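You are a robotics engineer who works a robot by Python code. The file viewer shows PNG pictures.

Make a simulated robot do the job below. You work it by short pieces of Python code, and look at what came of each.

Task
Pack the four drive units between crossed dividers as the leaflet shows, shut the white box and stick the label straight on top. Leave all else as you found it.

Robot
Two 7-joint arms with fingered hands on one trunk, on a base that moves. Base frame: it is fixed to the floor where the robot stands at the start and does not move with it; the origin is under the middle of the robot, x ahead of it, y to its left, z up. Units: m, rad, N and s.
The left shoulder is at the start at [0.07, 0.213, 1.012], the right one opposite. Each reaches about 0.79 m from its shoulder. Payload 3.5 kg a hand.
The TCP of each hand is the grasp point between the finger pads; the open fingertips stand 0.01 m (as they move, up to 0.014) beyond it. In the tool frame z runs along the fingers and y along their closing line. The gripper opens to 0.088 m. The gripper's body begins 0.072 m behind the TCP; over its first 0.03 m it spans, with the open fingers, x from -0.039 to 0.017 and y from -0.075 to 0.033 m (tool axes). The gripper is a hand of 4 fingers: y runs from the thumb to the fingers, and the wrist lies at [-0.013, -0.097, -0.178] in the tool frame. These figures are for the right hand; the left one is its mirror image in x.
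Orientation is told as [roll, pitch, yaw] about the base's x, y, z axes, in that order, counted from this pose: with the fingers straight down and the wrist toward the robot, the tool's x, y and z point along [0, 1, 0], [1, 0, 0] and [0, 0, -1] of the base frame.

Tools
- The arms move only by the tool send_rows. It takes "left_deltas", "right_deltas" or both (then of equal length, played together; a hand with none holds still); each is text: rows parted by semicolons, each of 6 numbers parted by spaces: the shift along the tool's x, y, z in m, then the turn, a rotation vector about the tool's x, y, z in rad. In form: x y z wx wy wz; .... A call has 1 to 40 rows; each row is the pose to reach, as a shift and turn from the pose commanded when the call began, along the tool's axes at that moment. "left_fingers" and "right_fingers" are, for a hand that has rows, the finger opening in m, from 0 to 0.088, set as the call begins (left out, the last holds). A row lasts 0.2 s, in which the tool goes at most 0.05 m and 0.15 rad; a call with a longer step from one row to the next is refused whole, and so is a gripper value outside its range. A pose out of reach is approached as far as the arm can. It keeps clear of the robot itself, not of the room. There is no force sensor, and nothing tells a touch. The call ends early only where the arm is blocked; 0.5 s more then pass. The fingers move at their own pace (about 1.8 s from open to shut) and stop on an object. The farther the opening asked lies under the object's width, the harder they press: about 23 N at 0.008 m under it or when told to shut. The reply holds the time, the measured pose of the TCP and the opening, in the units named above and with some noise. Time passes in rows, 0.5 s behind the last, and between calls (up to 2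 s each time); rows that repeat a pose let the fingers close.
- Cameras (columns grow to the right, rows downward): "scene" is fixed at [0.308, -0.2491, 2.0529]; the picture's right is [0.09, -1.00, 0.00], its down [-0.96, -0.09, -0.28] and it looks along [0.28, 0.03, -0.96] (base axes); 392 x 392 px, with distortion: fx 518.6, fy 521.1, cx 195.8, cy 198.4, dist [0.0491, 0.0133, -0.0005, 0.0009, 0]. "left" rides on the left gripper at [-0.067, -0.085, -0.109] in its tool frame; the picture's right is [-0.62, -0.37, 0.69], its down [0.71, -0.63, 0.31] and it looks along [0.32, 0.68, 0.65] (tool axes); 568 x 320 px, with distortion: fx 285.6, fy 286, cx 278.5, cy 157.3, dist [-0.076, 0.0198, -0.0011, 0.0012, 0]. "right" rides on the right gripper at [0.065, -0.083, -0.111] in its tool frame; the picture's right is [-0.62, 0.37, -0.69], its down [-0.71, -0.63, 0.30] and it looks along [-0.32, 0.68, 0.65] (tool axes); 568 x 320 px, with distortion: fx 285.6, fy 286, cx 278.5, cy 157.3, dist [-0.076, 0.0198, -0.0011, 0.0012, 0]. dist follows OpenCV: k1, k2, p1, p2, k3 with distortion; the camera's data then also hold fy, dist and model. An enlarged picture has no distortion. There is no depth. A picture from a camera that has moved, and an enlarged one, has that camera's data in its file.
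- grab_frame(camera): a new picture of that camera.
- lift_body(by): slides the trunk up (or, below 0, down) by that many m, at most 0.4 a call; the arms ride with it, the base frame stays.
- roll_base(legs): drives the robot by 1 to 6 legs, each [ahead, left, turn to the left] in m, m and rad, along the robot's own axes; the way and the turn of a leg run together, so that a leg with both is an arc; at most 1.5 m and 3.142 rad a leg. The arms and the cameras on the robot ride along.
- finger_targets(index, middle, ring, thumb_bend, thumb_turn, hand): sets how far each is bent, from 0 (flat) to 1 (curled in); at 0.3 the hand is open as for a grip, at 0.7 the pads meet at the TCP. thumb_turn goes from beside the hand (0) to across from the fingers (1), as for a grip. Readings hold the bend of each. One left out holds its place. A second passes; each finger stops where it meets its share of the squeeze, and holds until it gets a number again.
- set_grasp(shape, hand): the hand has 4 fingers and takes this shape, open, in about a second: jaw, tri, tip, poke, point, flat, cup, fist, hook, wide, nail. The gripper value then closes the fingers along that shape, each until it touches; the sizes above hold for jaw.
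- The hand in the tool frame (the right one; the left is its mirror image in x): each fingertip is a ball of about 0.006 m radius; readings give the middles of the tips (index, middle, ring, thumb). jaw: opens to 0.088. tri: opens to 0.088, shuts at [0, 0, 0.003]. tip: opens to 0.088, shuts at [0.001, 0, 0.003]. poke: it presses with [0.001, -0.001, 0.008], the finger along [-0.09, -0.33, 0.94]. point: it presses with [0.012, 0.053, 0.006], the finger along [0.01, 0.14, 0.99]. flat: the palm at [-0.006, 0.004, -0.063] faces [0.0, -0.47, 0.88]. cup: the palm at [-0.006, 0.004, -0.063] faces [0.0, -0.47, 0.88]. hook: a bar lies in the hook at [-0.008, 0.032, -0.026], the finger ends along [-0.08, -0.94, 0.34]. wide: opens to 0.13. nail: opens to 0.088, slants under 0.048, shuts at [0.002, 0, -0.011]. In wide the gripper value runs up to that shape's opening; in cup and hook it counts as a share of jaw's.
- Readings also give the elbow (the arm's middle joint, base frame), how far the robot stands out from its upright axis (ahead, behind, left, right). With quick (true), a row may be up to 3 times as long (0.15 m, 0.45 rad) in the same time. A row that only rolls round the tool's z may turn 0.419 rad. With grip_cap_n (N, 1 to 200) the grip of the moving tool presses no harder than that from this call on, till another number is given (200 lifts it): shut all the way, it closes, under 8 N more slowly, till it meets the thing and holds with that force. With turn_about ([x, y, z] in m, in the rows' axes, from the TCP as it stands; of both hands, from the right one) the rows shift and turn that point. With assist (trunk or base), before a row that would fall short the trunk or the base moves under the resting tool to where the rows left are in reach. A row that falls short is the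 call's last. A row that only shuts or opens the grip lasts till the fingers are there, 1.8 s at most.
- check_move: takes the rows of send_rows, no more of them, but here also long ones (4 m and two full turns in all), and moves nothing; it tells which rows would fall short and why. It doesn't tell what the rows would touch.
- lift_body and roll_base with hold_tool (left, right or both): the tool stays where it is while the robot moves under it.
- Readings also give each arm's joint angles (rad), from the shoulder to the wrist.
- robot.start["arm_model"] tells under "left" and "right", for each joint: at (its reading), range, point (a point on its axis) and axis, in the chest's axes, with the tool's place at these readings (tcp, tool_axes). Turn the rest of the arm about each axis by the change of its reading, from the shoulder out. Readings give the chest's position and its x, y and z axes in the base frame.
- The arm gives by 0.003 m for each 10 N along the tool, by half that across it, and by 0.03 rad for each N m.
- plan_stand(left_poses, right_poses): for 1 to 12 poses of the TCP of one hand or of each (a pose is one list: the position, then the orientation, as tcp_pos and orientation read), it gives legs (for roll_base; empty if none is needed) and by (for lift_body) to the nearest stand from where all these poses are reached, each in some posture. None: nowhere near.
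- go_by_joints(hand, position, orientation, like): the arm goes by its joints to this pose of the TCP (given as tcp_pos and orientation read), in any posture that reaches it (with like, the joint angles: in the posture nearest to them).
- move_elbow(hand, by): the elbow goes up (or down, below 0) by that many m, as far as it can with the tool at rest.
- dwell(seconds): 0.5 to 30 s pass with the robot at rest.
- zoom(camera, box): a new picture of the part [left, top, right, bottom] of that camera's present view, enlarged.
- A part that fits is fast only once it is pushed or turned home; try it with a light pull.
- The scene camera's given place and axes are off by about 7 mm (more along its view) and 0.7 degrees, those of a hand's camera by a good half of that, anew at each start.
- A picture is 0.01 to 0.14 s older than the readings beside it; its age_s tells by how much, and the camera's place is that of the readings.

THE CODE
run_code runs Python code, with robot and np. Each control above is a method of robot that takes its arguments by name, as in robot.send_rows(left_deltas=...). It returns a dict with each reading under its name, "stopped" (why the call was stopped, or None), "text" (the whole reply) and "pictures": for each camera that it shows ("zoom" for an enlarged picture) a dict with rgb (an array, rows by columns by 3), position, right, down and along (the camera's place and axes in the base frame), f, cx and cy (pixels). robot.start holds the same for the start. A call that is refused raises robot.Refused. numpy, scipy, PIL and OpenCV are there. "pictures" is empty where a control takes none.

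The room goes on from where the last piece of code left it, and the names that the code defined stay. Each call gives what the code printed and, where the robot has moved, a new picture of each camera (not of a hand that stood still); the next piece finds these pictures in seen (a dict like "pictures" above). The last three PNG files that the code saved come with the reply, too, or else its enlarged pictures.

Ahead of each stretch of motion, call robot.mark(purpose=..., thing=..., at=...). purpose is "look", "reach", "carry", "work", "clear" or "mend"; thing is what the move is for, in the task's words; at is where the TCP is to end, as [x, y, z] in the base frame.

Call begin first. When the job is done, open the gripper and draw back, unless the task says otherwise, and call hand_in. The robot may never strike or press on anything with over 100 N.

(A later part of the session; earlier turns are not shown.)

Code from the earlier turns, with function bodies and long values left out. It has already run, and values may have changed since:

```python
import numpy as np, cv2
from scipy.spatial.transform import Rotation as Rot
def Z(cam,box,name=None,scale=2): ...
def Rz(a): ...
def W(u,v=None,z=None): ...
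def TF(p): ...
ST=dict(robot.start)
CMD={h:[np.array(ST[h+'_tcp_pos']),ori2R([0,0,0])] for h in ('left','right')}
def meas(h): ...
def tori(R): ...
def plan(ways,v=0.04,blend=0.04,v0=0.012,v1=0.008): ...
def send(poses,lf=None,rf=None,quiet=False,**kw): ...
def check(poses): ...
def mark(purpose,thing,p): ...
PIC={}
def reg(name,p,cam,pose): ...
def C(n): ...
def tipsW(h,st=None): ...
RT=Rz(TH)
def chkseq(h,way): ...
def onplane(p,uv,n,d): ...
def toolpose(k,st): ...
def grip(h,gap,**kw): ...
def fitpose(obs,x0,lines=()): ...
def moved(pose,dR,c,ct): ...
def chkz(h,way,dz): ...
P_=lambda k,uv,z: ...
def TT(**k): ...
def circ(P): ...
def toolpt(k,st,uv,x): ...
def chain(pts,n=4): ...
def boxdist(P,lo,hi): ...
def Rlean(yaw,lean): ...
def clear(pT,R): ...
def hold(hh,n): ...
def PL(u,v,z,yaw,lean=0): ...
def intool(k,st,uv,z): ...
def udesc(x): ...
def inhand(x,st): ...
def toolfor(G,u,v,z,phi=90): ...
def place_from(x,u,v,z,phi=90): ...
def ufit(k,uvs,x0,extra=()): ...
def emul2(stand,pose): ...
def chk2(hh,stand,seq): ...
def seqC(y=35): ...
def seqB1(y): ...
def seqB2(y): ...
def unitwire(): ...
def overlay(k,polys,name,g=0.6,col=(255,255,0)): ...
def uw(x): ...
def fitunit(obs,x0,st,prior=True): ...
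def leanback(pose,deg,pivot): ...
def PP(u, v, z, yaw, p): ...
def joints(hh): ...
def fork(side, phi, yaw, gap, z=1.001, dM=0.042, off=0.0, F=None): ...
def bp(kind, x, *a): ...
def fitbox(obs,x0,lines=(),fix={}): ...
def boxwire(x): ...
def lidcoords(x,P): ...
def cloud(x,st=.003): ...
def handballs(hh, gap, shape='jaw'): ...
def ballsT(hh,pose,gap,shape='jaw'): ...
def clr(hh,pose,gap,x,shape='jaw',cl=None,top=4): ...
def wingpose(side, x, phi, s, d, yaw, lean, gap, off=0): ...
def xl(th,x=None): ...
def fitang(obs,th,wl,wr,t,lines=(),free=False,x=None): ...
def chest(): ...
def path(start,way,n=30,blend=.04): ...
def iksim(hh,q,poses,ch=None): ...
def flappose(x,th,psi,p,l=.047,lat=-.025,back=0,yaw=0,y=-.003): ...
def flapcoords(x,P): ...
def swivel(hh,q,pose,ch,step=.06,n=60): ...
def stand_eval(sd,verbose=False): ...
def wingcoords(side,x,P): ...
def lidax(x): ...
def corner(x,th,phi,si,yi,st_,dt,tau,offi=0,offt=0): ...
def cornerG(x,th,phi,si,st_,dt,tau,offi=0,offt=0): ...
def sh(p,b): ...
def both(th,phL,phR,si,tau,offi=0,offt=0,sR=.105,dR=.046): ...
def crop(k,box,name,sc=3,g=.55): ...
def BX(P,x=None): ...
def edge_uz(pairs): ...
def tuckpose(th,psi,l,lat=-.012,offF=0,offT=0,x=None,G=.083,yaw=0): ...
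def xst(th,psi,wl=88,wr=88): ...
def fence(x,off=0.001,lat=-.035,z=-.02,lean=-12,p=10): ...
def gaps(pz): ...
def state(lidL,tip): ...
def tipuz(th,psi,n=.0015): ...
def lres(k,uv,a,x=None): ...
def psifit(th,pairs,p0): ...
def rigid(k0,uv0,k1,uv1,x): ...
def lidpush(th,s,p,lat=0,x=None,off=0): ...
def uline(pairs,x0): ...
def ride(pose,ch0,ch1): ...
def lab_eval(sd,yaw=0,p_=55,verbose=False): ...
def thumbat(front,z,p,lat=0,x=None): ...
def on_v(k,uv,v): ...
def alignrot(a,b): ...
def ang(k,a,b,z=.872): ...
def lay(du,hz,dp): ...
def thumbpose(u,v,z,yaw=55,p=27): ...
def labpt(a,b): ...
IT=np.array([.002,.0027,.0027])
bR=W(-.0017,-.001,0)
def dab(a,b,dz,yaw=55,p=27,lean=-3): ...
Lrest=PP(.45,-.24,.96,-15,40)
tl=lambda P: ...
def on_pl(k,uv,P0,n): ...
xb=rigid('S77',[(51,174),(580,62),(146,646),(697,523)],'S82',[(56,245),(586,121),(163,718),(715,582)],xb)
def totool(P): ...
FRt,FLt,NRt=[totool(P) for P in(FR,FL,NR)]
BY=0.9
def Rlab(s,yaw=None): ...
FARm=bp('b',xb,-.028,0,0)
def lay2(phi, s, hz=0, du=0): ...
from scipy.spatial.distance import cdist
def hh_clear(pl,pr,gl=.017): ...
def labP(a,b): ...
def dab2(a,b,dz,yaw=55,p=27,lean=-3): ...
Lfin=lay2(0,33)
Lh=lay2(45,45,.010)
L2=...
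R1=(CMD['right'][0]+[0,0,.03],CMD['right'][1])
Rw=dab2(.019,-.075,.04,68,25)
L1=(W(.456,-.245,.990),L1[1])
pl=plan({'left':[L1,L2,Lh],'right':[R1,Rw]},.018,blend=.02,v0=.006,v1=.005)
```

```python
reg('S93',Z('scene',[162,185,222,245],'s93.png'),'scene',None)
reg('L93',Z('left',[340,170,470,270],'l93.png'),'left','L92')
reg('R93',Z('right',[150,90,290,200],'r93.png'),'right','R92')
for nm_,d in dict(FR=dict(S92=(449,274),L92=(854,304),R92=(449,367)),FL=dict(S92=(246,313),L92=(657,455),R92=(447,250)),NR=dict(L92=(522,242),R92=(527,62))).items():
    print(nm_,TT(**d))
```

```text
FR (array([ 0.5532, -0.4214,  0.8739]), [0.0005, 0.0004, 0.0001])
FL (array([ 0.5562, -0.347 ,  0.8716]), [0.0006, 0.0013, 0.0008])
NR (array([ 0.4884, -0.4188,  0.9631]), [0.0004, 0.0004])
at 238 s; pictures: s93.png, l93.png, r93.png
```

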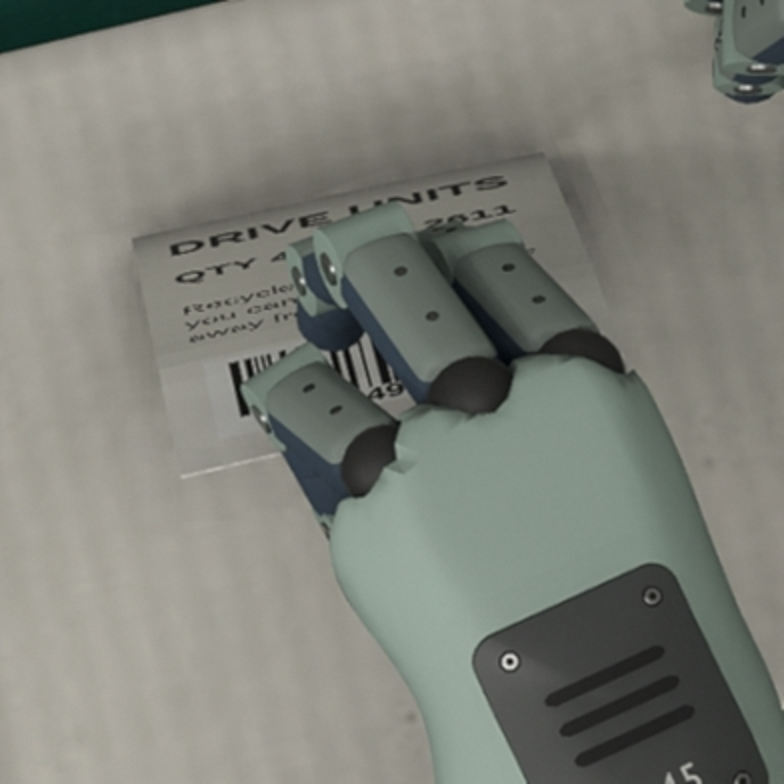

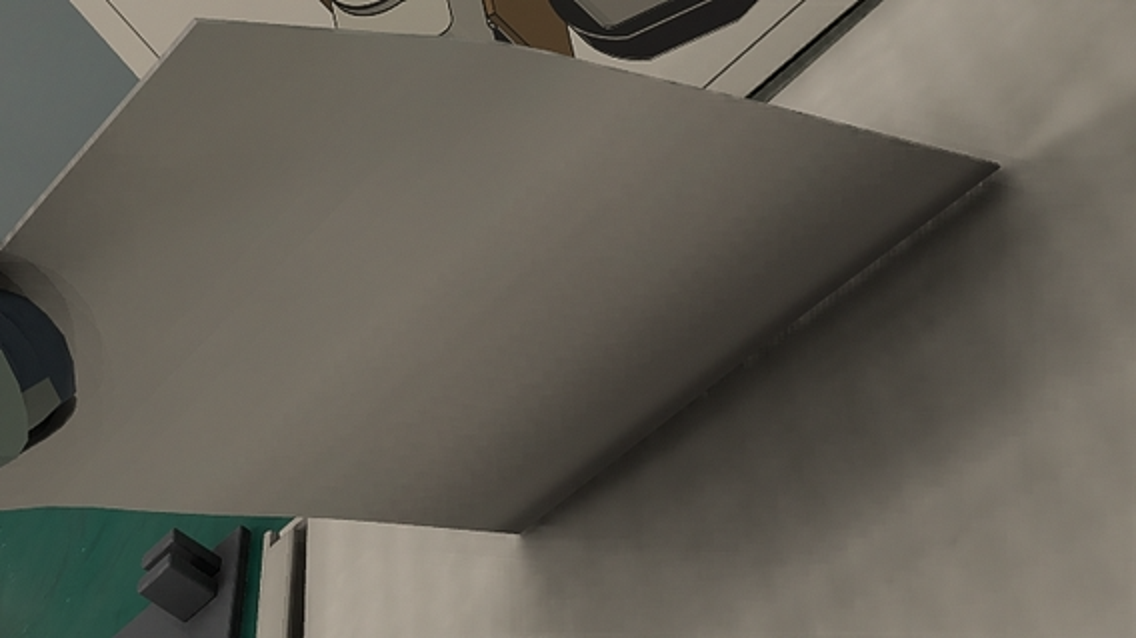

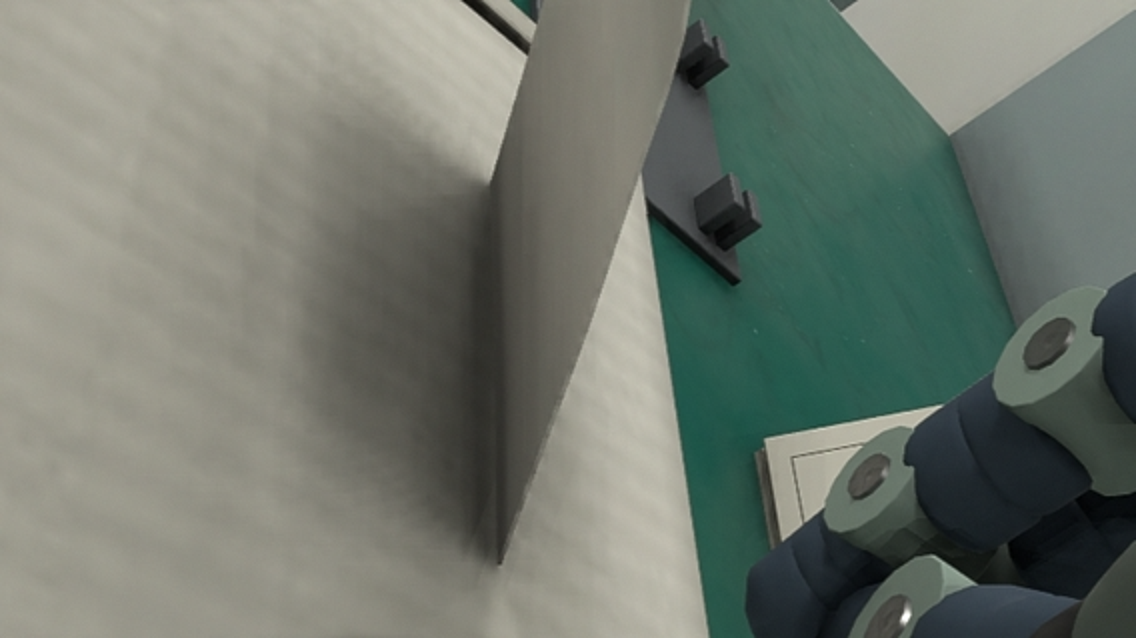

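```python
reg('R94',Z('right',[205,0,305,60],'r94.png'),'right','R92')
FR=TT(S93=(546,153),L93=(1000,166),R93=(500,565)); FL=TT(S93=(133,238),L93=(522,533),R93=(489,186)); print(FR,FL); FR=FR[0];FL=FL[0]
NR=TT(L93=(196,18),R92=(527,62))[0]; print(NR)
n_=np.cross(FR-NR,[0,0,1]); n_/=np.linalg.norm(n_)
E=np.array([on_pl('L93',uv,NR,n_) for uv in[(196,18),(335,27),(445,35),(520,44),(640,72),(760,101),(880,133),(1000,166)]]); print(E.round(4))
d=np.diff(E,axis=0); print(np.linalg.norm(d,axis=1).cumsum().round(4),np.degrees(np.arctan2(-d[:,2],d[:,0])).round(1))
# near edge: the ray of the near-left corner in the scene picture meets the plane of the near edge in the left picture
c_=C('L93'); o=TF(np.array(c_['position'])); ray=lambda k,uv:TF(C(k)['along']+C(k)['right']*(uv[0]-C(k)['cx'])/C(k)['f']+C(k)['down']*(uv[1]-C(k)['cy'])/C(k).get('fy',C(k)['f']))
nn=np.cross(ray('L93',(196,18)),ray('L93',(2,243))); NL=on_pl('S93',(180,477),o,nn); print('NL',NL,np.linalg.norm(NL-NR),(NL-NR)/np.linalg.norm(NL-NR))
print('thumb',TF(tipsW('left')[3]))
```

```text
(array([ 0.5538, -0.4217,  0.8737]), [0.0007, 0.0008, 0.0002]) (array([ 0.5555, -0.3462,  0.8722]), [0.0003, 0.0003, 0.0002])
[ 0.4884 -0.4187  0.963 ]
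[[ 0.4885 -0.4187  0.9634]
 [ 0.4991 -0.4192  0.952 ]
 [ 0.5083 -0.4196  0.9418]
 [ 0.5146 -0.4199  0.9342]
 [ 0.5232 -0.4203  0.9212]
 [ 0.5323 -0.4207  0.907 ]
 [ 0.5416 -0.4211  0.8917]
 [ 0.5516 -0.4216  0.8749]]
[0.0156 0.0294 0.0392 0.0548 0.0717 0.0897 0.1091] [47.3 47.7 50.2 56.7 57.2 58.7 59.2]
NL [ 0.4878 -0.3443  0.9641] 0.07438603454912586 [-0.0092  0.9999  0.0136]
thumb [ 0.4832 -0.3835  0.9602]
at 238 s; pictures: r94.png
```

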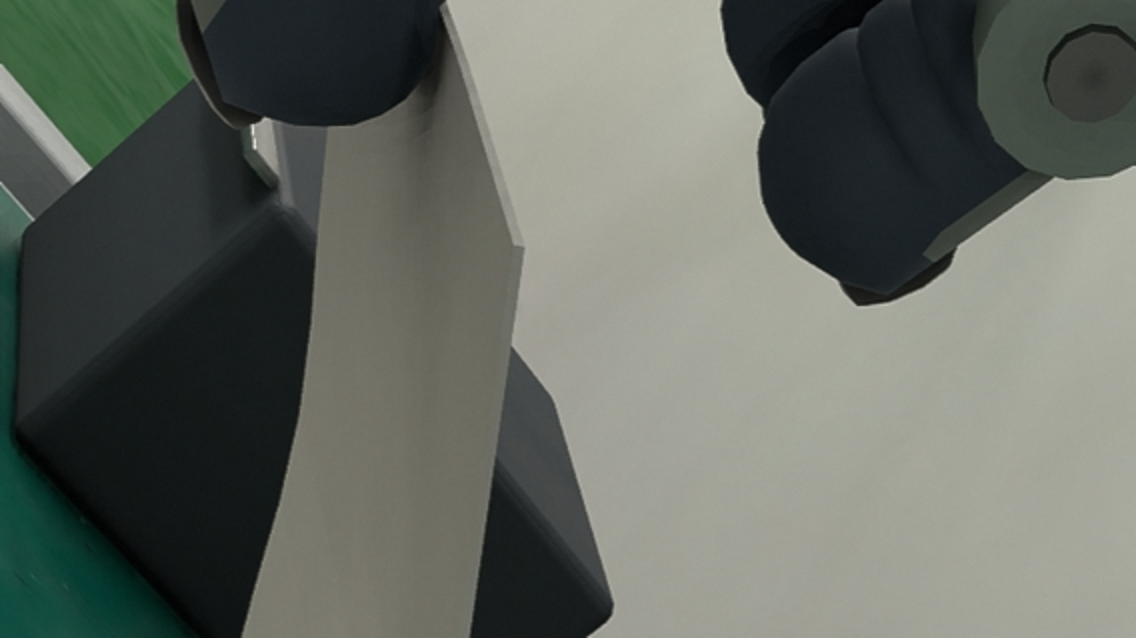

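```python
w_=np.array([.017,1,-.017]); w_/=np.linalg.norm(w_); L_=np.array([np.cos(np.radians(47.5)),0,-np.sin(np.radians(47.5))]); L_-=w_*(L_@w_); L_/=np.linalg.norm(L_)
Hn=NR+.0376*w_+.038*L_; print(Hn)
pc_,Rc0=CMD['left']; Hn_t=Rc0.T@(W(*Hn)-pc_); M_t=Rc0.T@RT@np.c_[L_,w_,np.cross(L_,w_)]
def tabpose(H,s,yaw=None,roll=0):
    yaw=BY if yaw is None else yaw; s=np.radians(s); X=Rz(np.radians(yaw))@Rot.from_rotvec([np.radians(roll),0,0]).as_matrix()
    Lw=X@[np.cos(s),0,-np.sin(s)]; ww=X@[0,1,0]; R=RT@np.c_[Lw,ww,np.cross(Lw,ww)]@M_t.T
    return (W(*H)-R@Hn_t,R)
print(TF(tabpose(Hn,47.5)[0]),tori(tabpose(Hn,47.5)[1]))
Hh=FARm+Rz(np.radians(BY))@[-.0515,0,.0555+.007]; print(Hh)
A=tabpose(Hn+[0,0,.005],44,0); B=tabpose(Hh,33)
pl=plan({'left':[A,B]},.008,blend=.006,v0=.005,v1=.004)
for l in pl['left']: print(TF(l[0]),tori(l[1]).round(1),TF(l[0]+l[1]@Hn_t),hh_clear(l,CMD['right'])[0])
print(check(pl))
mark('carry','label',B[0])
r=send(pl)
reg('S95',Z('scene',[135,155,255,275],'s95.png'),'scene',None)
reg('L95',Z('left',[280,140,500,290],'l95.png'),'left','L95')
reg('R95',Z('right',[120,20,340,220],'r95.png'),'right','R92')
```

```text
[ 0.5147 -0.382   0.9344]
[ 0.4925 -0.3882  0.9727] [ 12.3018 -41.7371   7.6359]
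[ 0.5164 -0.3867  0.9347]
[ 0.4917 -0.3871  0.9736] [ 11.2 -42.5   6.8] [ 0.5148 -0.382   0.9356] (50, 'cam', 'cam')
[ 0.4909 -0.3875  0.975 ] [ 11.5 -43.9   7. ] [ 0.5148 -0.382   0.9375] (49, 'cam', 'cam')
[ 0.4901 -0.388   0.9757] [ 11.6 -45.3   7.2] [ 0.5148 -0.3822  0.9389] (48, 'cam', 'cam')
[ 0.4894 -0.3886  0.9749] [ 11.5 -46.7   7.5] [ 0.515  -0.3827  0.9387] (48, 'cam', 'cam')
[ 0.4888 -0.3893  0.9735] [ 11.2 -48.2   7.8] [ 0.5153 -0.3833  0.938 ] (48, 'cam', 'cam')
[ 0.4881 -0.39    0.9722] [ 10.9 -49.6   8.1] [ 0.5155 -0.3839  0.9373] (48, 'cam', 'cam')
[ 0.4875 -0.3906  0.9709] [ 10.6 -51.1   8.5] [ 0.5158 -0.3845  0.9367] (49, 'cam', 'cam')
[ 0.4868 -0.3913  0.9695] [ 10.3 -52.5   8.8] [ 0.516  -0.3851  0.9361] (49, 'cam', 'cam')
[ 0.4862 -0.392   0.9682] [  9.9 -53.9   9.3] [ 0.5162 -0.3857  0.9355] (50, 'cam', 'cam')
[ 0.4856 -0.3927  0.9668] [  9.5 -55.4   9.7] [ 0.5163 -0.3863  0.935 ] (51, 'cam', 'cam')
[ 0.4853 -0.393   0.9662] [  9.3 -56.1   9.9] [ 0.5164 -0.3867  0.9347] (51, 'cam', 'cam')
['ok']
rows 11 clock 240.3
left T [ 0.4849 -0.3888  0.9668] rpy [  9.4 -56.    9.8] gap 0.019 | err mm [-0.3  4.2  0.6] deg [ 0.   0.1 -0. ] | elbow [ 0.241 -0.157  1.027] q [ 1.56 -0.31  1.27  1.1  -0.49  1.84 -1.9 ]
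at 241 s; pictures: scene, left, s95.png, l95.png, r95.png
```

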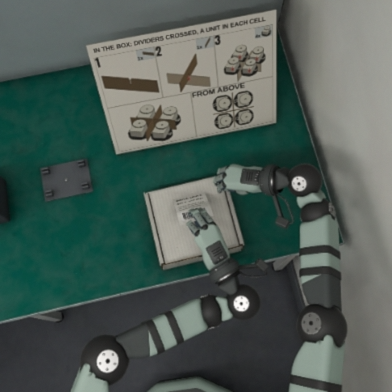

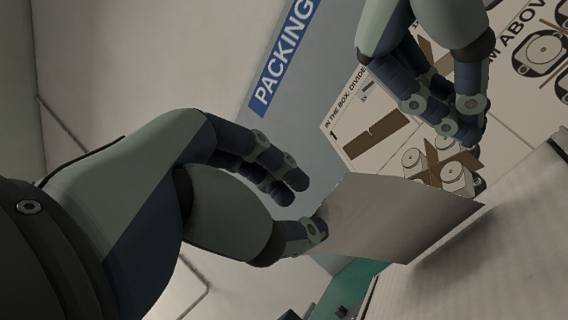

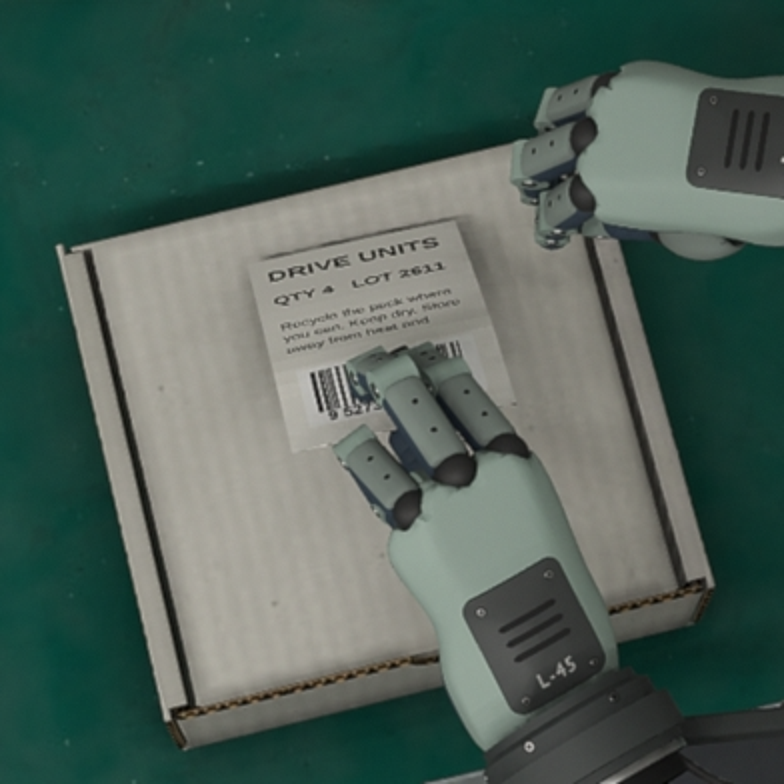

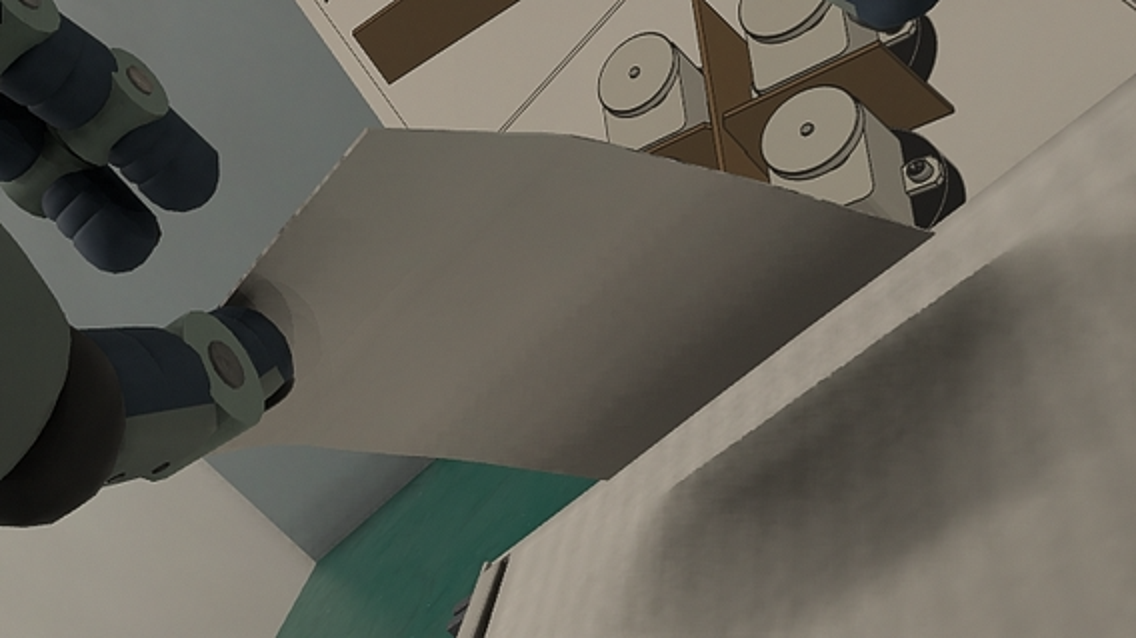

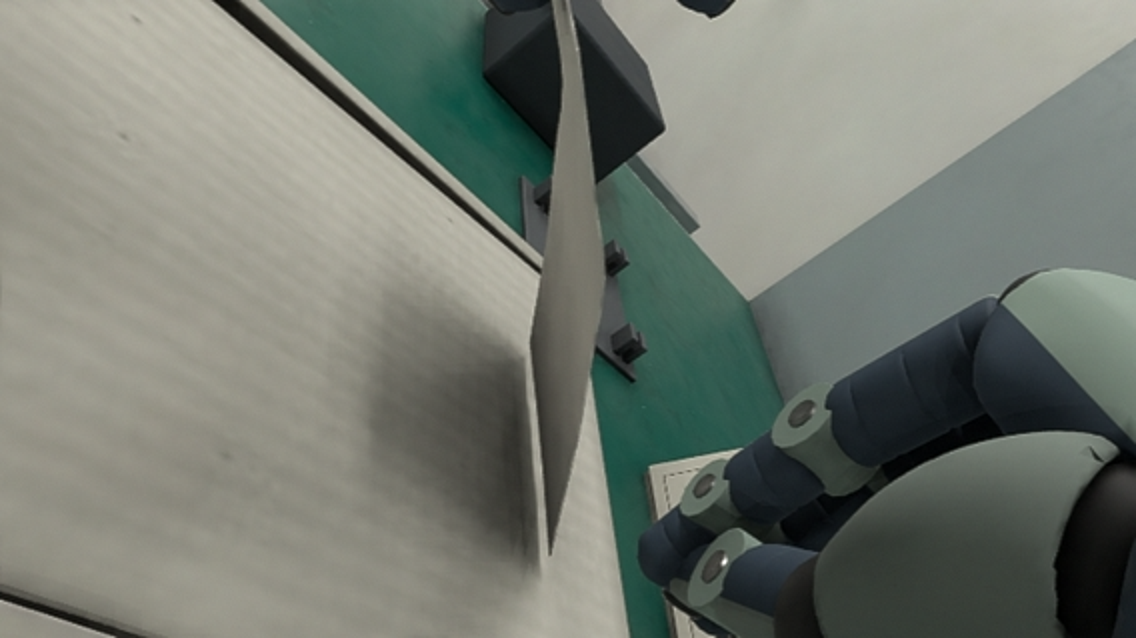

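```python
reg('S96',Z('scene',[162,181,222,241],'s96.png'),'scene',None)
reg('R96',Z('right',[200,0,310,70],'r96.png'),'right','R92')
FR=TT(S95=(458,219),L95=(934,233),R95=(551,555)); FL=TT(S95=(250,259),L95=(606,480),R95=(530,343)); print(FR,FL); FR=FR[0];FL=FL[0]
NR=TT(S95=(517,404),L95=(368,128)); print(NR); NR=NR[0]
c_=C('L95'); o=TF(np.array(c_['position']))
nn=np.cross(ray('L95',(368,128)),ray('L95',(222,303))); NL=on_pl('S95',(291,452),o,nn); print('NL',NL)
for a,b in((FL,FR),(NL,NR),(FR,NR),(FL,NL)): print(np.linalg.norm(a-b).round(4),((a-b)/np.linalg.norm(a-b)).round(4))
```

```text
Traceback (most recent call last):
  File "code41", line 7, in TT
    X,e=tri(*[(C(a),b) for a,b in k.items()]); return TF(X),e
        ~~~^^^^^^^^^^^^^^^^^^^^^^^^^^^^^^^^^^
  File "code5", line 23, in tri
    o,v=ray(p,uv);M=np.eye(3)-np.outer(v,v);A+=M;b+=M@o;rs.append((o,M))
        ~~~^^^^^^
  File "code207", line 8, in <lambda>
    c_=C('L93'); o=TF(np.array(c_['position'])); ray=lambda k,uv:TF(C(k)['along']+C(k)['right']*(uv[0]-C(k)['cx'])/C(k)['f']+C(k)['down']*(uv[1]-C(k)['cy'])/C(k).get('fy',C(k)['f']))
                                                                    ~^^^
  File "code20", line 53, in C
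    def C(n): return corr(*PIC[n])
                           ~~~^^^
TypeError: unhashable type: 'dict'
at 241 s; pictures: s96.png, r96.png
```

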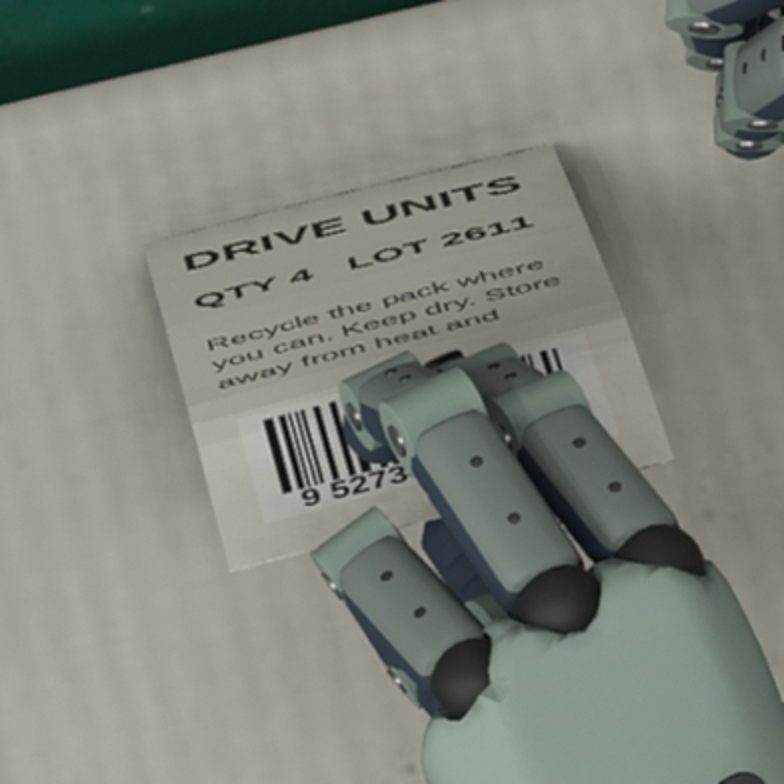

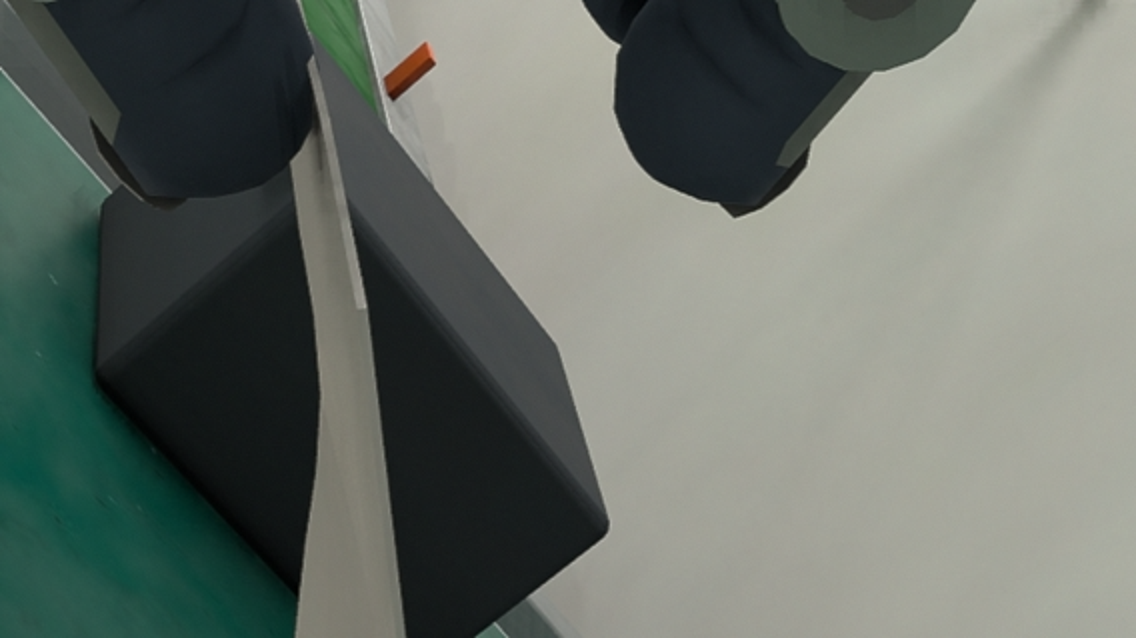

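```python
def ray(p,uv):
    v=np.array(p['along'])+np.array(p['right'])*(uv[0]-p['cx'])/p['f']+np.array(p['down'])*(uv[1]-p['cy'])/p.get('fy',p['f']); return np.array(p['position']),v/np.linalg.norm(v)
FR=TT(S96=(555,143),L95=(934,233),R95=(551,555)); FL=TT(S96=(146,243),L95=(606,480),R95=(530,343)); print(FR,FL); FR=FR[0];FL=FL[0]
NR=TT(S96=(673,460),L95=(368,128),R96=(364,308)); print(NR); NR=NR[0]
o,v1=ray(C('L95'),(368,128)); v2=ray(C('L95'),(222,303))[1]
NL=on_pl('S96',(231,572),TF(o),TF(np.cross(v1,v2))); print('NL',NL)
for a,b in((FL,FR),(NL,NR),(FR,NR),(FL,NL)): print(np.linalg.norm(a-b).round(4),((a-b)/np.linalg.norm(a-b)).round(4))
print('far mid in box',BX((FR+FL)/2),'near mid',BX((NR+NL)/2), 'hinge yaw',ang('S96',(0,103),(440,0)))
print('lid edges',BX(P_('S95',(95,252),.872)),BX(P_('S95',(585,237),.872)),BX(P_('S95',(193,706),.869)),BX(P_('S95',(679,588),.869)))
```

```text
(array([ 0.5626, -0.427 ,  0.8808]), [0.0011, 0.0022, 0.0023]) (array([ 0.5621, -0.3521,  0.8797]), [0.0018, 0.0033, 0.0026])
(array([ 0.4832, -0.4265,  0.955 ]), [0.0002, 0.0002, 0.0003])
NL [ 0.4808 -0.3511  0.9555]
0.0749 [-0.0062  0.9999 -0.015 ]
0.0755 [-0.032   0.9995  0.0064]
0.1086 [ 0.7307 -0.0048 -0.6827]
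0.1111 [ 0.7316 -0.0099 -0.6816]
far mid in box [-0.0336 -0.0036  0.0083] near mid [-0.1139 -0.0016  0.0832] hinge yaw 0.82
lid edges [-0.0036  0.0862  0.    ] [-0.0407 -0.087   0.    ] [-0.1723  0.0885 -0.003 ] [-0.1726 -0.0867 -0.003 ]
at 241 s; pictures: none, as the robot has not moved
```

```python
reg('S97',Z('scene',[162,181,222,241],'s97.png'),'scene',None)
reg('L97',Z('left',[280,140,500,290],'l97.png'),'left','L95')
reg('R97',Z('right',[120,20,340,220],'r97.png'),'right','R92')
```

```text
at 241 s; pictures: s97.png, l97.png, r97.png
```

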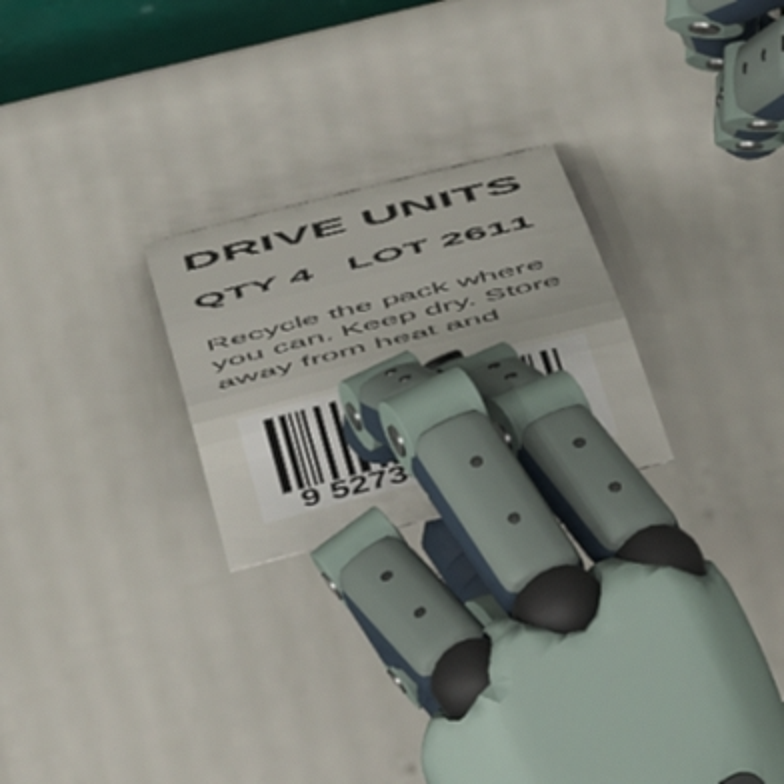

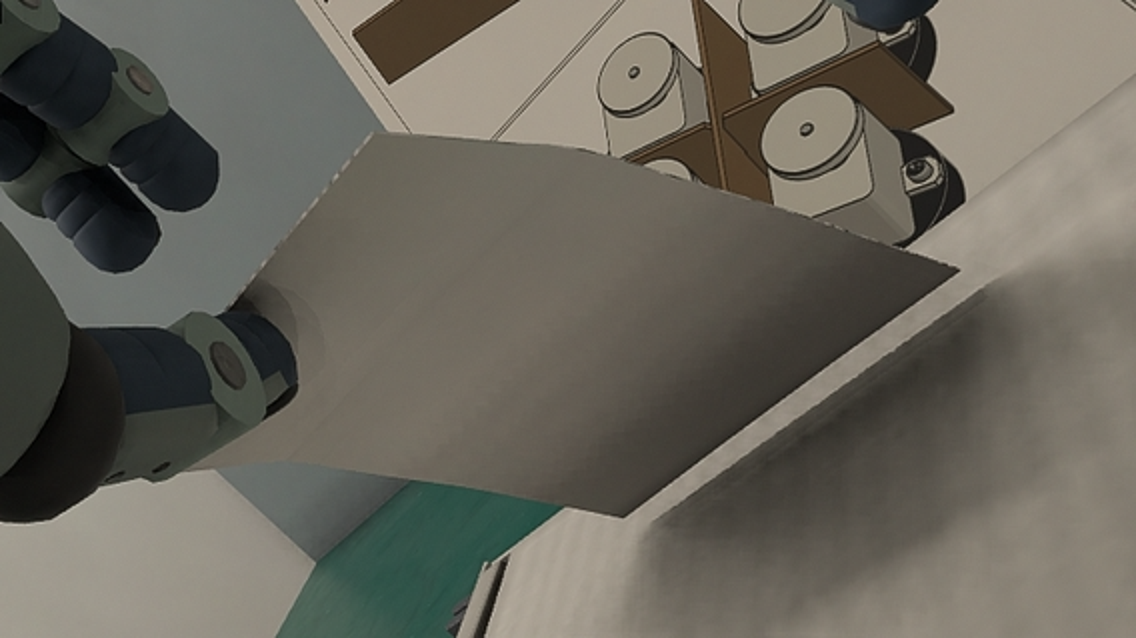

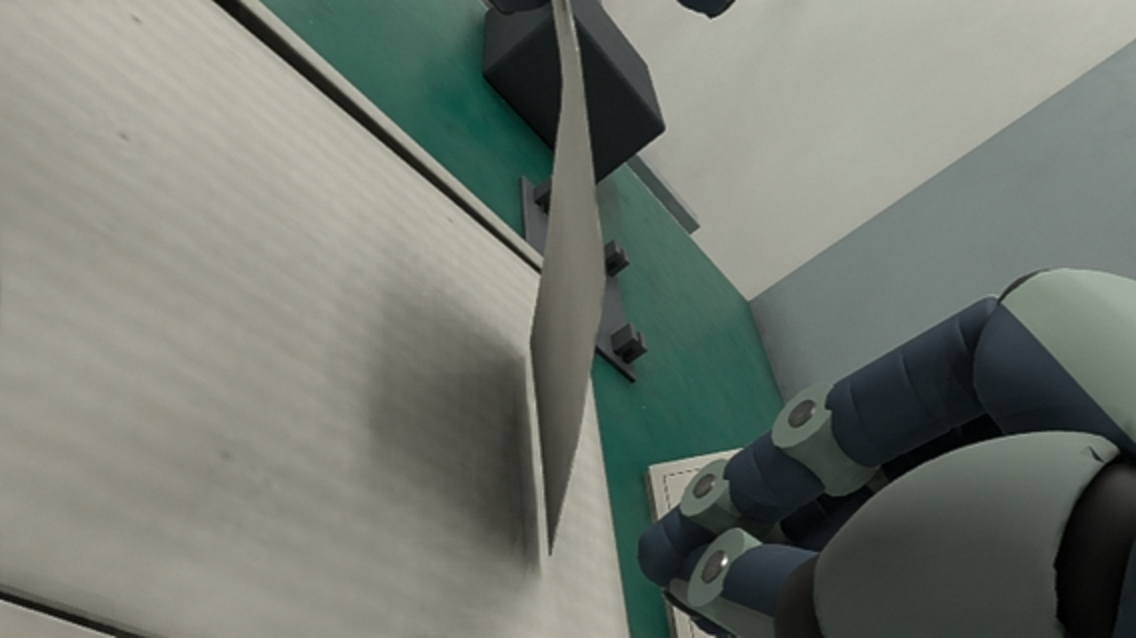

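```python
FR=TT(S97=(555,143),L97=(960,270),R97=(551,555)); FL=TT(S97=(146,243),L97=(623,518),R97=(530,343)); print(FR,FL); FR=FR[0];FL=FL[0]
NR=TT(S97=(673,460),L97=(372,131),R96=(364,308)); print(NR); NR=NR[0]
o,v1=ray(C('L97'),(372,131)); v2=ray(C('L97'),(228,306))[1]
NL=on_pl('S97',(231,572),TF(o),TF(np.cross(v1,v2))); print('NL',NL)
for a,b in((FL,FR),(NL,NR),(FR,NR),(FL,NL)): print(np.linalg.norm(a-b).round(4),((a-b)/np.linalg.norm(a-b)).round(4))
print('far mid in box',BX((FR+FL)/2),'near mid',BX((NR+NL)/2))
n_=np.cross(FR-NR,[0,0,1]); n_/=np.linalg.norm(n_)
E=np.array([on_pl('L97',uv,NR,n_) for uv in[(372,131),(497,141),(580,149),(625,160),(725,193),(810,217),(895,246),(960,270)]]); print(E.round(4))
d=np.diff(E,axis=0); print(np.linalg.norm(d,axis=1).cumsum().round(4),np.degrees(np.arctan2(-d[:,2],d[:,0])).round(1))
```

```text
(array([ 0.5636, -0.4257,  0.8769]), [0.0007, 0.0006, 0.0005]) (array([ 0.5624, -0.3503,  0.8759]), [0.0002, 0.0003, 0.0003])
(array([ 0.4833, -0.4264,  0.9547]), [0.0002, 0.0003, 0.0003])
NL [ 0.4811 -0.3511  0.9543]
0.0753 [-0.0159  0.9998 -0.0124]
0.0754 [-0.0291  0.9996 -0.0053]
0.1119 [ 0.7182  0.007  -0.6958]
0.1129 [ 0.7201  0.0064 -0.6938]
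far mid in box [-0.0329 -0.0021  0.0044] near mid [-0.1137 -0.0016  0.0825]
[[ 0.4829 -0.4265  0.9545]
 [ 0.5003 -0.4263  0.9428]
 [ 0.5132 -0.4262  0.9337]
 [ 0.5192 -0.4261  0.928 ]
 [ 0.5309 -0.426   0.9141]
 [ 0.5429 -0.4259  0.9015]
 [ 0.5542 -0.4258  0.8877]
 [ 0.5628 -0.4257  0.8766]]
[0.021  0.0368 0.045  0.0632 0.0807 0.0984 0.1124] [34.  34.9 43.8 49.8 46.5 50.5 52.5]
at 241 s; pictures: none, as the robot has not moved
```

```python
w_=np.array([-.019,1,-.009]); w_/=np.linalg.norm(w_); L_=np.array([np.cos(np.radians(34.5)),0,-np.sin(np.radians(34.5))]); L_-=w_*(L_@w_); L_/=np.linalg.norm(L_)
Hn=(NR+NL)/2+.038*L_; print(Hn,L_)
pc_,Rc0=CMD['left']; Hn_t=Rc0.T@(W(*Hn)-pc_); M_t=Rc0.T@RT@np.c_[L_,w_,np.cross(L_,w_)]
BY=1.0
FARm=bp('b',xb,-.030,0,0); FARm[2]=.8722
def arc(phi): f=np.radians(phi); return FARm+Rz(np.radians(BY))@[-.0758*np.cos(f),0,.0758*np.sin(f)]
way=[tabpose(arc(49)+[0,0,.001],34.5)]+[tabpose(arc(f),34.5) for f in(40,30,20,10)]+[tabpose(arc(-1.2),34.5)]
pl=plan({'left':way},.009,blend=.004,v0=.004,v1=.003)
for l in pl['left']: print(TF(l[0]),tori(l[1]).round(1),TF(l[0]+l[1]@Hn_t),hh_clear(l,CMD['right'])[0])
print(check(pl),clr('left',way[-1],.019,xb,'tri'))
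mark('carry','label',way[-1][0])
r=send(pl)
```

```text
[ 0.5135 -0.3884  0.933 ] [ 0.824   0.0106 -0.5665]
[ 0.4873 -0.3918  0.9635] [ 10.1 -56.2   9.2] [ 0.5155 -0.387   0.9304] (52, 'cam', 'cam')
[ 0.4821 -0.3917  0.9569] [ 10.2 -56.2   9.1] [ 0.5103 -0.3868  0.9237] (58, 'cam', 'cam')
[ 0.4766 -0.3918  0.9499] [ 10.2 -56.2   9.1] [ 0.5049 -0.3869  0.9167] (65, 'cam', 'cam')
[ 0.4718 -0.3919  0.9425] [ 10.2 -56.2   9.1] [ 0.5    -0.387   0.9093] (70, 'index', 'index')
[ 0.4679 -0.392   0.9345] [ 10.2 -56.2   9.1] [ 0.4962 -0.3871  0.9013] (73, 'index', 'index')
[ 0.465  -0.392   0.9261] [ 10.2 -56.2   9.1] [ 0.4933 -0.3871  0.8929] (76, 'index', 'index')
[ 0.463  -0.3921  0.9174] [ 10.2 -56.2   9.1] [ 0.4913 -0.3872  0.8843] (79, 'index', 'index')
[ 0.4622 -0.3921  0.9086] [ 10.2 -56.2   9.1] [ 0.4905 -0.3872  0.8754] (81, 'index', 'index')
[ 0.4619 -0.3921  0.9038] [ 10.2 -56.2   9.1] [ 0.4901 -0.3872  0.8706] (82, 'index', 'index')
['ok'] [(8, 'thumb', 'lid'), (9, 'thumb', 'box'), (9, 'thumb', 't'), (35, 'index', 'lid')]
rows 9 clock 243.1
left T [ 0.4612 -0.3886  0.9019] rpy [ 10.3 -56.    8.7] gap 0.0173 | err mm [-0.7  3.5 -1.9] deg [ 0.   0.2 -0.4] | elbow [ 0.234 -0.16   1.004] q [ 1.48 -0.33  1.12  1.13 -0.51  1.9  -1.78]
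at 243 s; pictures: scene, left
```

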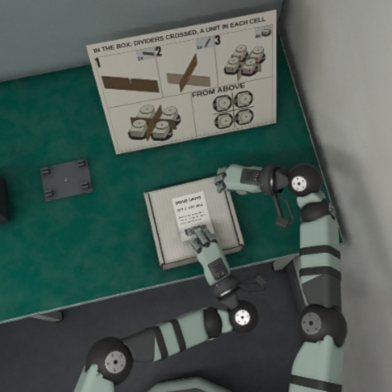

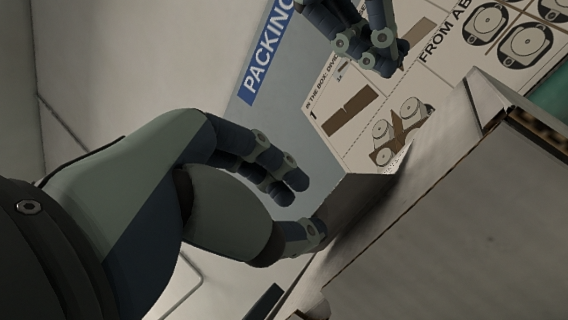

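```python
reg('S98',Z('scene',[135,155,255,275],'s98.png'),'scene',None)
reg('L98',Z('left',[250,100,500,290],'l98.png'),'left','L98')
reg('R98',Z('right',[40,0,340,240],'r98.png'),'right','R92')
```

```text
at 243 s; pictures: s98.png, l98.png, r98.png
```

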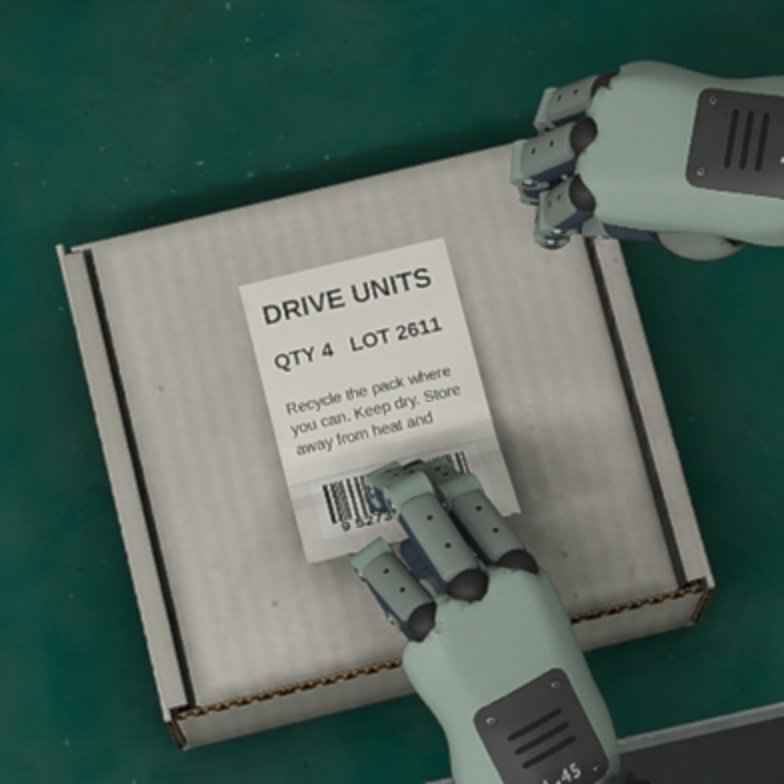

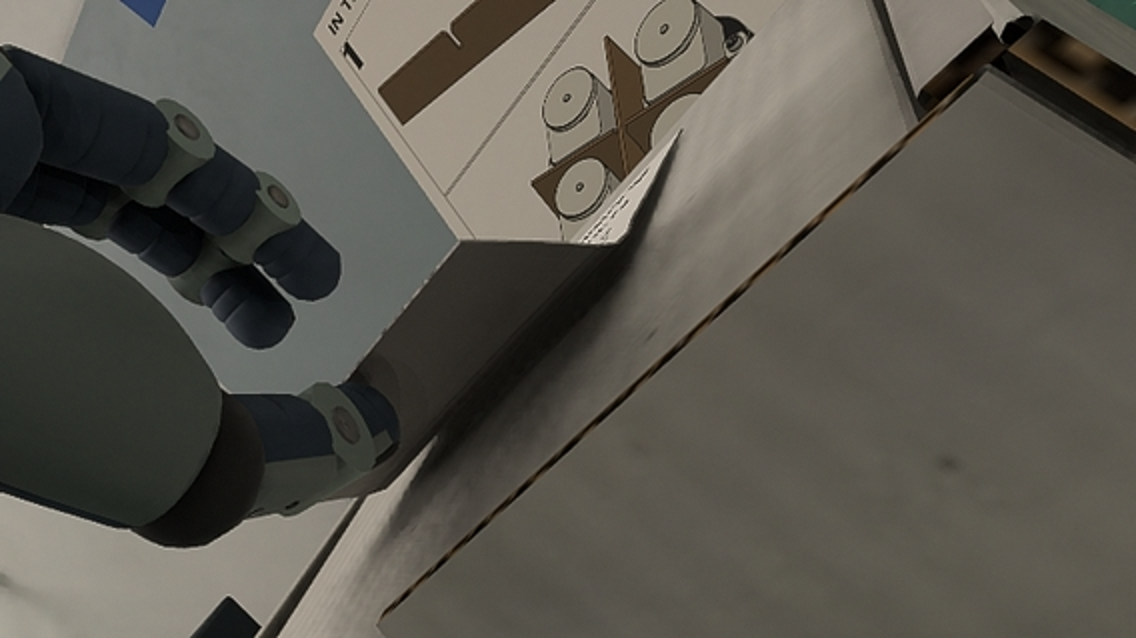

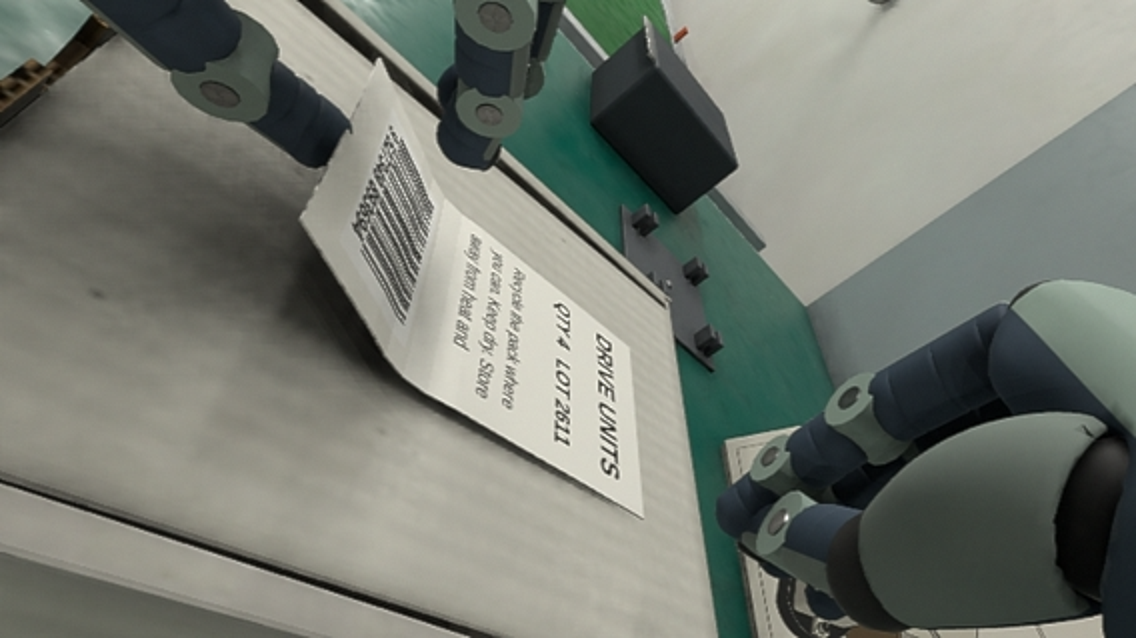

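```python
from scipy.ndimage import map_coordinates,gaussian_filter
def edgefit(k,a,b,z=.8715,hw=6,sign=0,n=40):
    im=gaussian_filter(PIC[k][0]['rgb'].astype(float).mean(2),1.2); a=np.array(a,float); b=np.array(b,float); d=(b-a)/np.linalg.norm(b-a); nn=np.array([-d[1],d[0]]); s=np.linspace(-hw,hw,4*hw+1); P=[]
    for t in np.linspace(.08,.92,n):
        c=a+(b-a)*t; q=c+s[:,None]*nn; g=np.gradient(map_coordinates(im,[q[:,1],q[:,0]],order=1)); g=np.abs(g) if sign==0 else np.maximum(g*sign,0); g=np.maximum(g-.5*g.max(),0)
        if g.sum()>0: P.append(P_(k,c+nn*(g@s)/g.sum(),z)[:2])
    P=np.array(P); m=P.mean(0); v=np.linalg.svd(P-m)[2]; return round((np.degrees(np.arctan2(v[0][1],v[0][0]))+45)%90-45,2),BX([*m,z]).round(4)[:2],round(np.std((P-m)@v[1])*1000,2)
print('label far',edgefit('S98',(240,286),(444,238)),'left',edgefit('S98',(240,286),(285,470)),'right',edgefit('S98',(444,238),(490,420)))
print('box hinge',edgefit('S98',(100,247),(505,147)),'left wall',edgefit('S98',(60,255),(163,715)),'lid left',edgefit('S98',(95,255),(194,700),hw=4,sign=-1),'lid right',edgefit('S98',(587,245),(678,582),hw=4,sign=-1),'front',edgefit('S98',(200,706),(400,657),z=.869,hw=5,sign=-1))
print('FR',TT(S98=(444,238),R98=(644,518),L98=(681,129)),'FL',TT(S98=(240,286),R98=(630,347)),'fold R',TT(R98=(397,371),L98=(620,243)),'NR',TT(S98=(522,512),R98=(301,219),L98=(459,238)),'NL',TT(S98=(309,563),R98=(381,59)))
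print('thumb',TF(tipsW('left')[3]))
```

```text
label far (np.float64(1.06), array([-0.0282,  0.0004]), np.float64(0.03)) left (np.float64(1.03), array([-0.0637,  0.0387]), np.float64(0.03)) right (np.float64(1.1), array([-0.0637, -0.0373]), np.float64(0.02))
box hinge (np.float64(1.12), array([0.0005, 0.0085]), np.float64(0.06)) left wall (np.float64(0.95), array([-0.0887,  0.0993]), np.float64(0.07)) lid left (np.float64(1.04), array([-0.0888,  0.0873]), np.float64(0.05)) lid right (np.float64(0.55), array([-0.106, -0.088]), np.float64(0.11)) front (np.float64(0.89), array([-0.1738,  0.0503]), np.float64(0.34))
FR (array([ 0.5676, -0.4226,  0.8723]), [0.0007, 0.0006, 0.0008]) FL (array([ 0.5664, -0.3477,  0.8731]), [0.0001, 0.0001]) fold R (array([ 0.4914, -0.4234,  0.873 ]), [0.0008, 0.0008]) NR (array([ 0.4592, -0.4248,  0.8925]), [0.0008, 0.0008, 0.0007]) NL (array([ 0.4584, -0.3496,  0.8927]), [0.0007, 0.0007])
thumb [ 0.4547 -0.3893  0.8867]
at 243 s; pictures: none, as the robot has not moved
```

```python
FARm=bp('b',xb,-.0282,.0007,0); FARm[2]=.8722; BY=1.05
bR=W(-.002,-.0024,0)
def dab3(a,b,dz,yaw=68,p=25,lean=-3):
    q=dab2(a,b,dz,yaw,p,lean); f=max(0,-dz)*.2
    return (q[0]+W(f*np.cos(np.radians(yaw)),f*np.sin(np.radians(yaw)),0),q[1])
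a,b=.017,-.019
ps=plan({'right':[dab3(a,b-.008,.016),dab3(a,b,.004)]},.025,blend=.012,v0=.012,v1=.008)['right']+[dab3(a,b,-.001),dab3(a,b,-.006)]
for p_ in ps: print(TF(p_[0]),hh_clear(CMD['left'],p_)[0])
mark('work','label',ps[-1][0])
r=send({'right':ps}); print(ST['right_fingertips'],TF(tipsW('right')))
reg('S99',Z('scene',[135,155,255,275],'s99.png'),'scene',None)
reg('R99',Z('right',[40,0,340,240],'r99.png'),'right','R99')
```

```text
[ 0.5489 -0.4564  0.916 ] (77, 'index', 'index')
[ 0.5492 -0.4395  0.9074] (68, 'index', 'index')
[ 0.5495 -0.4224  0.8985] (58, 'palm', 'cam')
[ 0.5495 -0.415   0.891 ] (52, 'index', 'cam')
[ 0.5494 -0.4109  0.885 ] (48, 'palm', 'cam')
[ 0.5495 -0.4107  0.88  ] (49, 'palm', 'cam')
[ 0.5498 -0.4098  0.875 ] (49, 'palm', 'cam')
rows 7 clock 244.7
right T [ 0.5515 -0.4077  0.8812] rpy [ -3.2 -25.5  67.6] gap 0.0001 | err mm [1.7 2.1 6.2] deg [ 0.4 -0.3 -0.5] | elbow [ 0.212 -0.555  1.049] q [ 1.69  0.37  0.67  0.62 -0.67 -0.93 -1.02]
[[0.0061, 0.0026, 0.0027], [-0.0062, 0.0024, 0.0017], [-0.023, 0.0024, 0.0008], [0.0003, 0.0023, 0.0003]] [[ 0.5474 -0.402   0.8796]
 [ 0.5584 -0.4075  0.881 ]
 [ 0.5736 -0.4146  0.8827]
 [ 0.5521 -0.4055  0.8819]]
at 245 s; pictures: scene, right, s99.png, r99.png
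```

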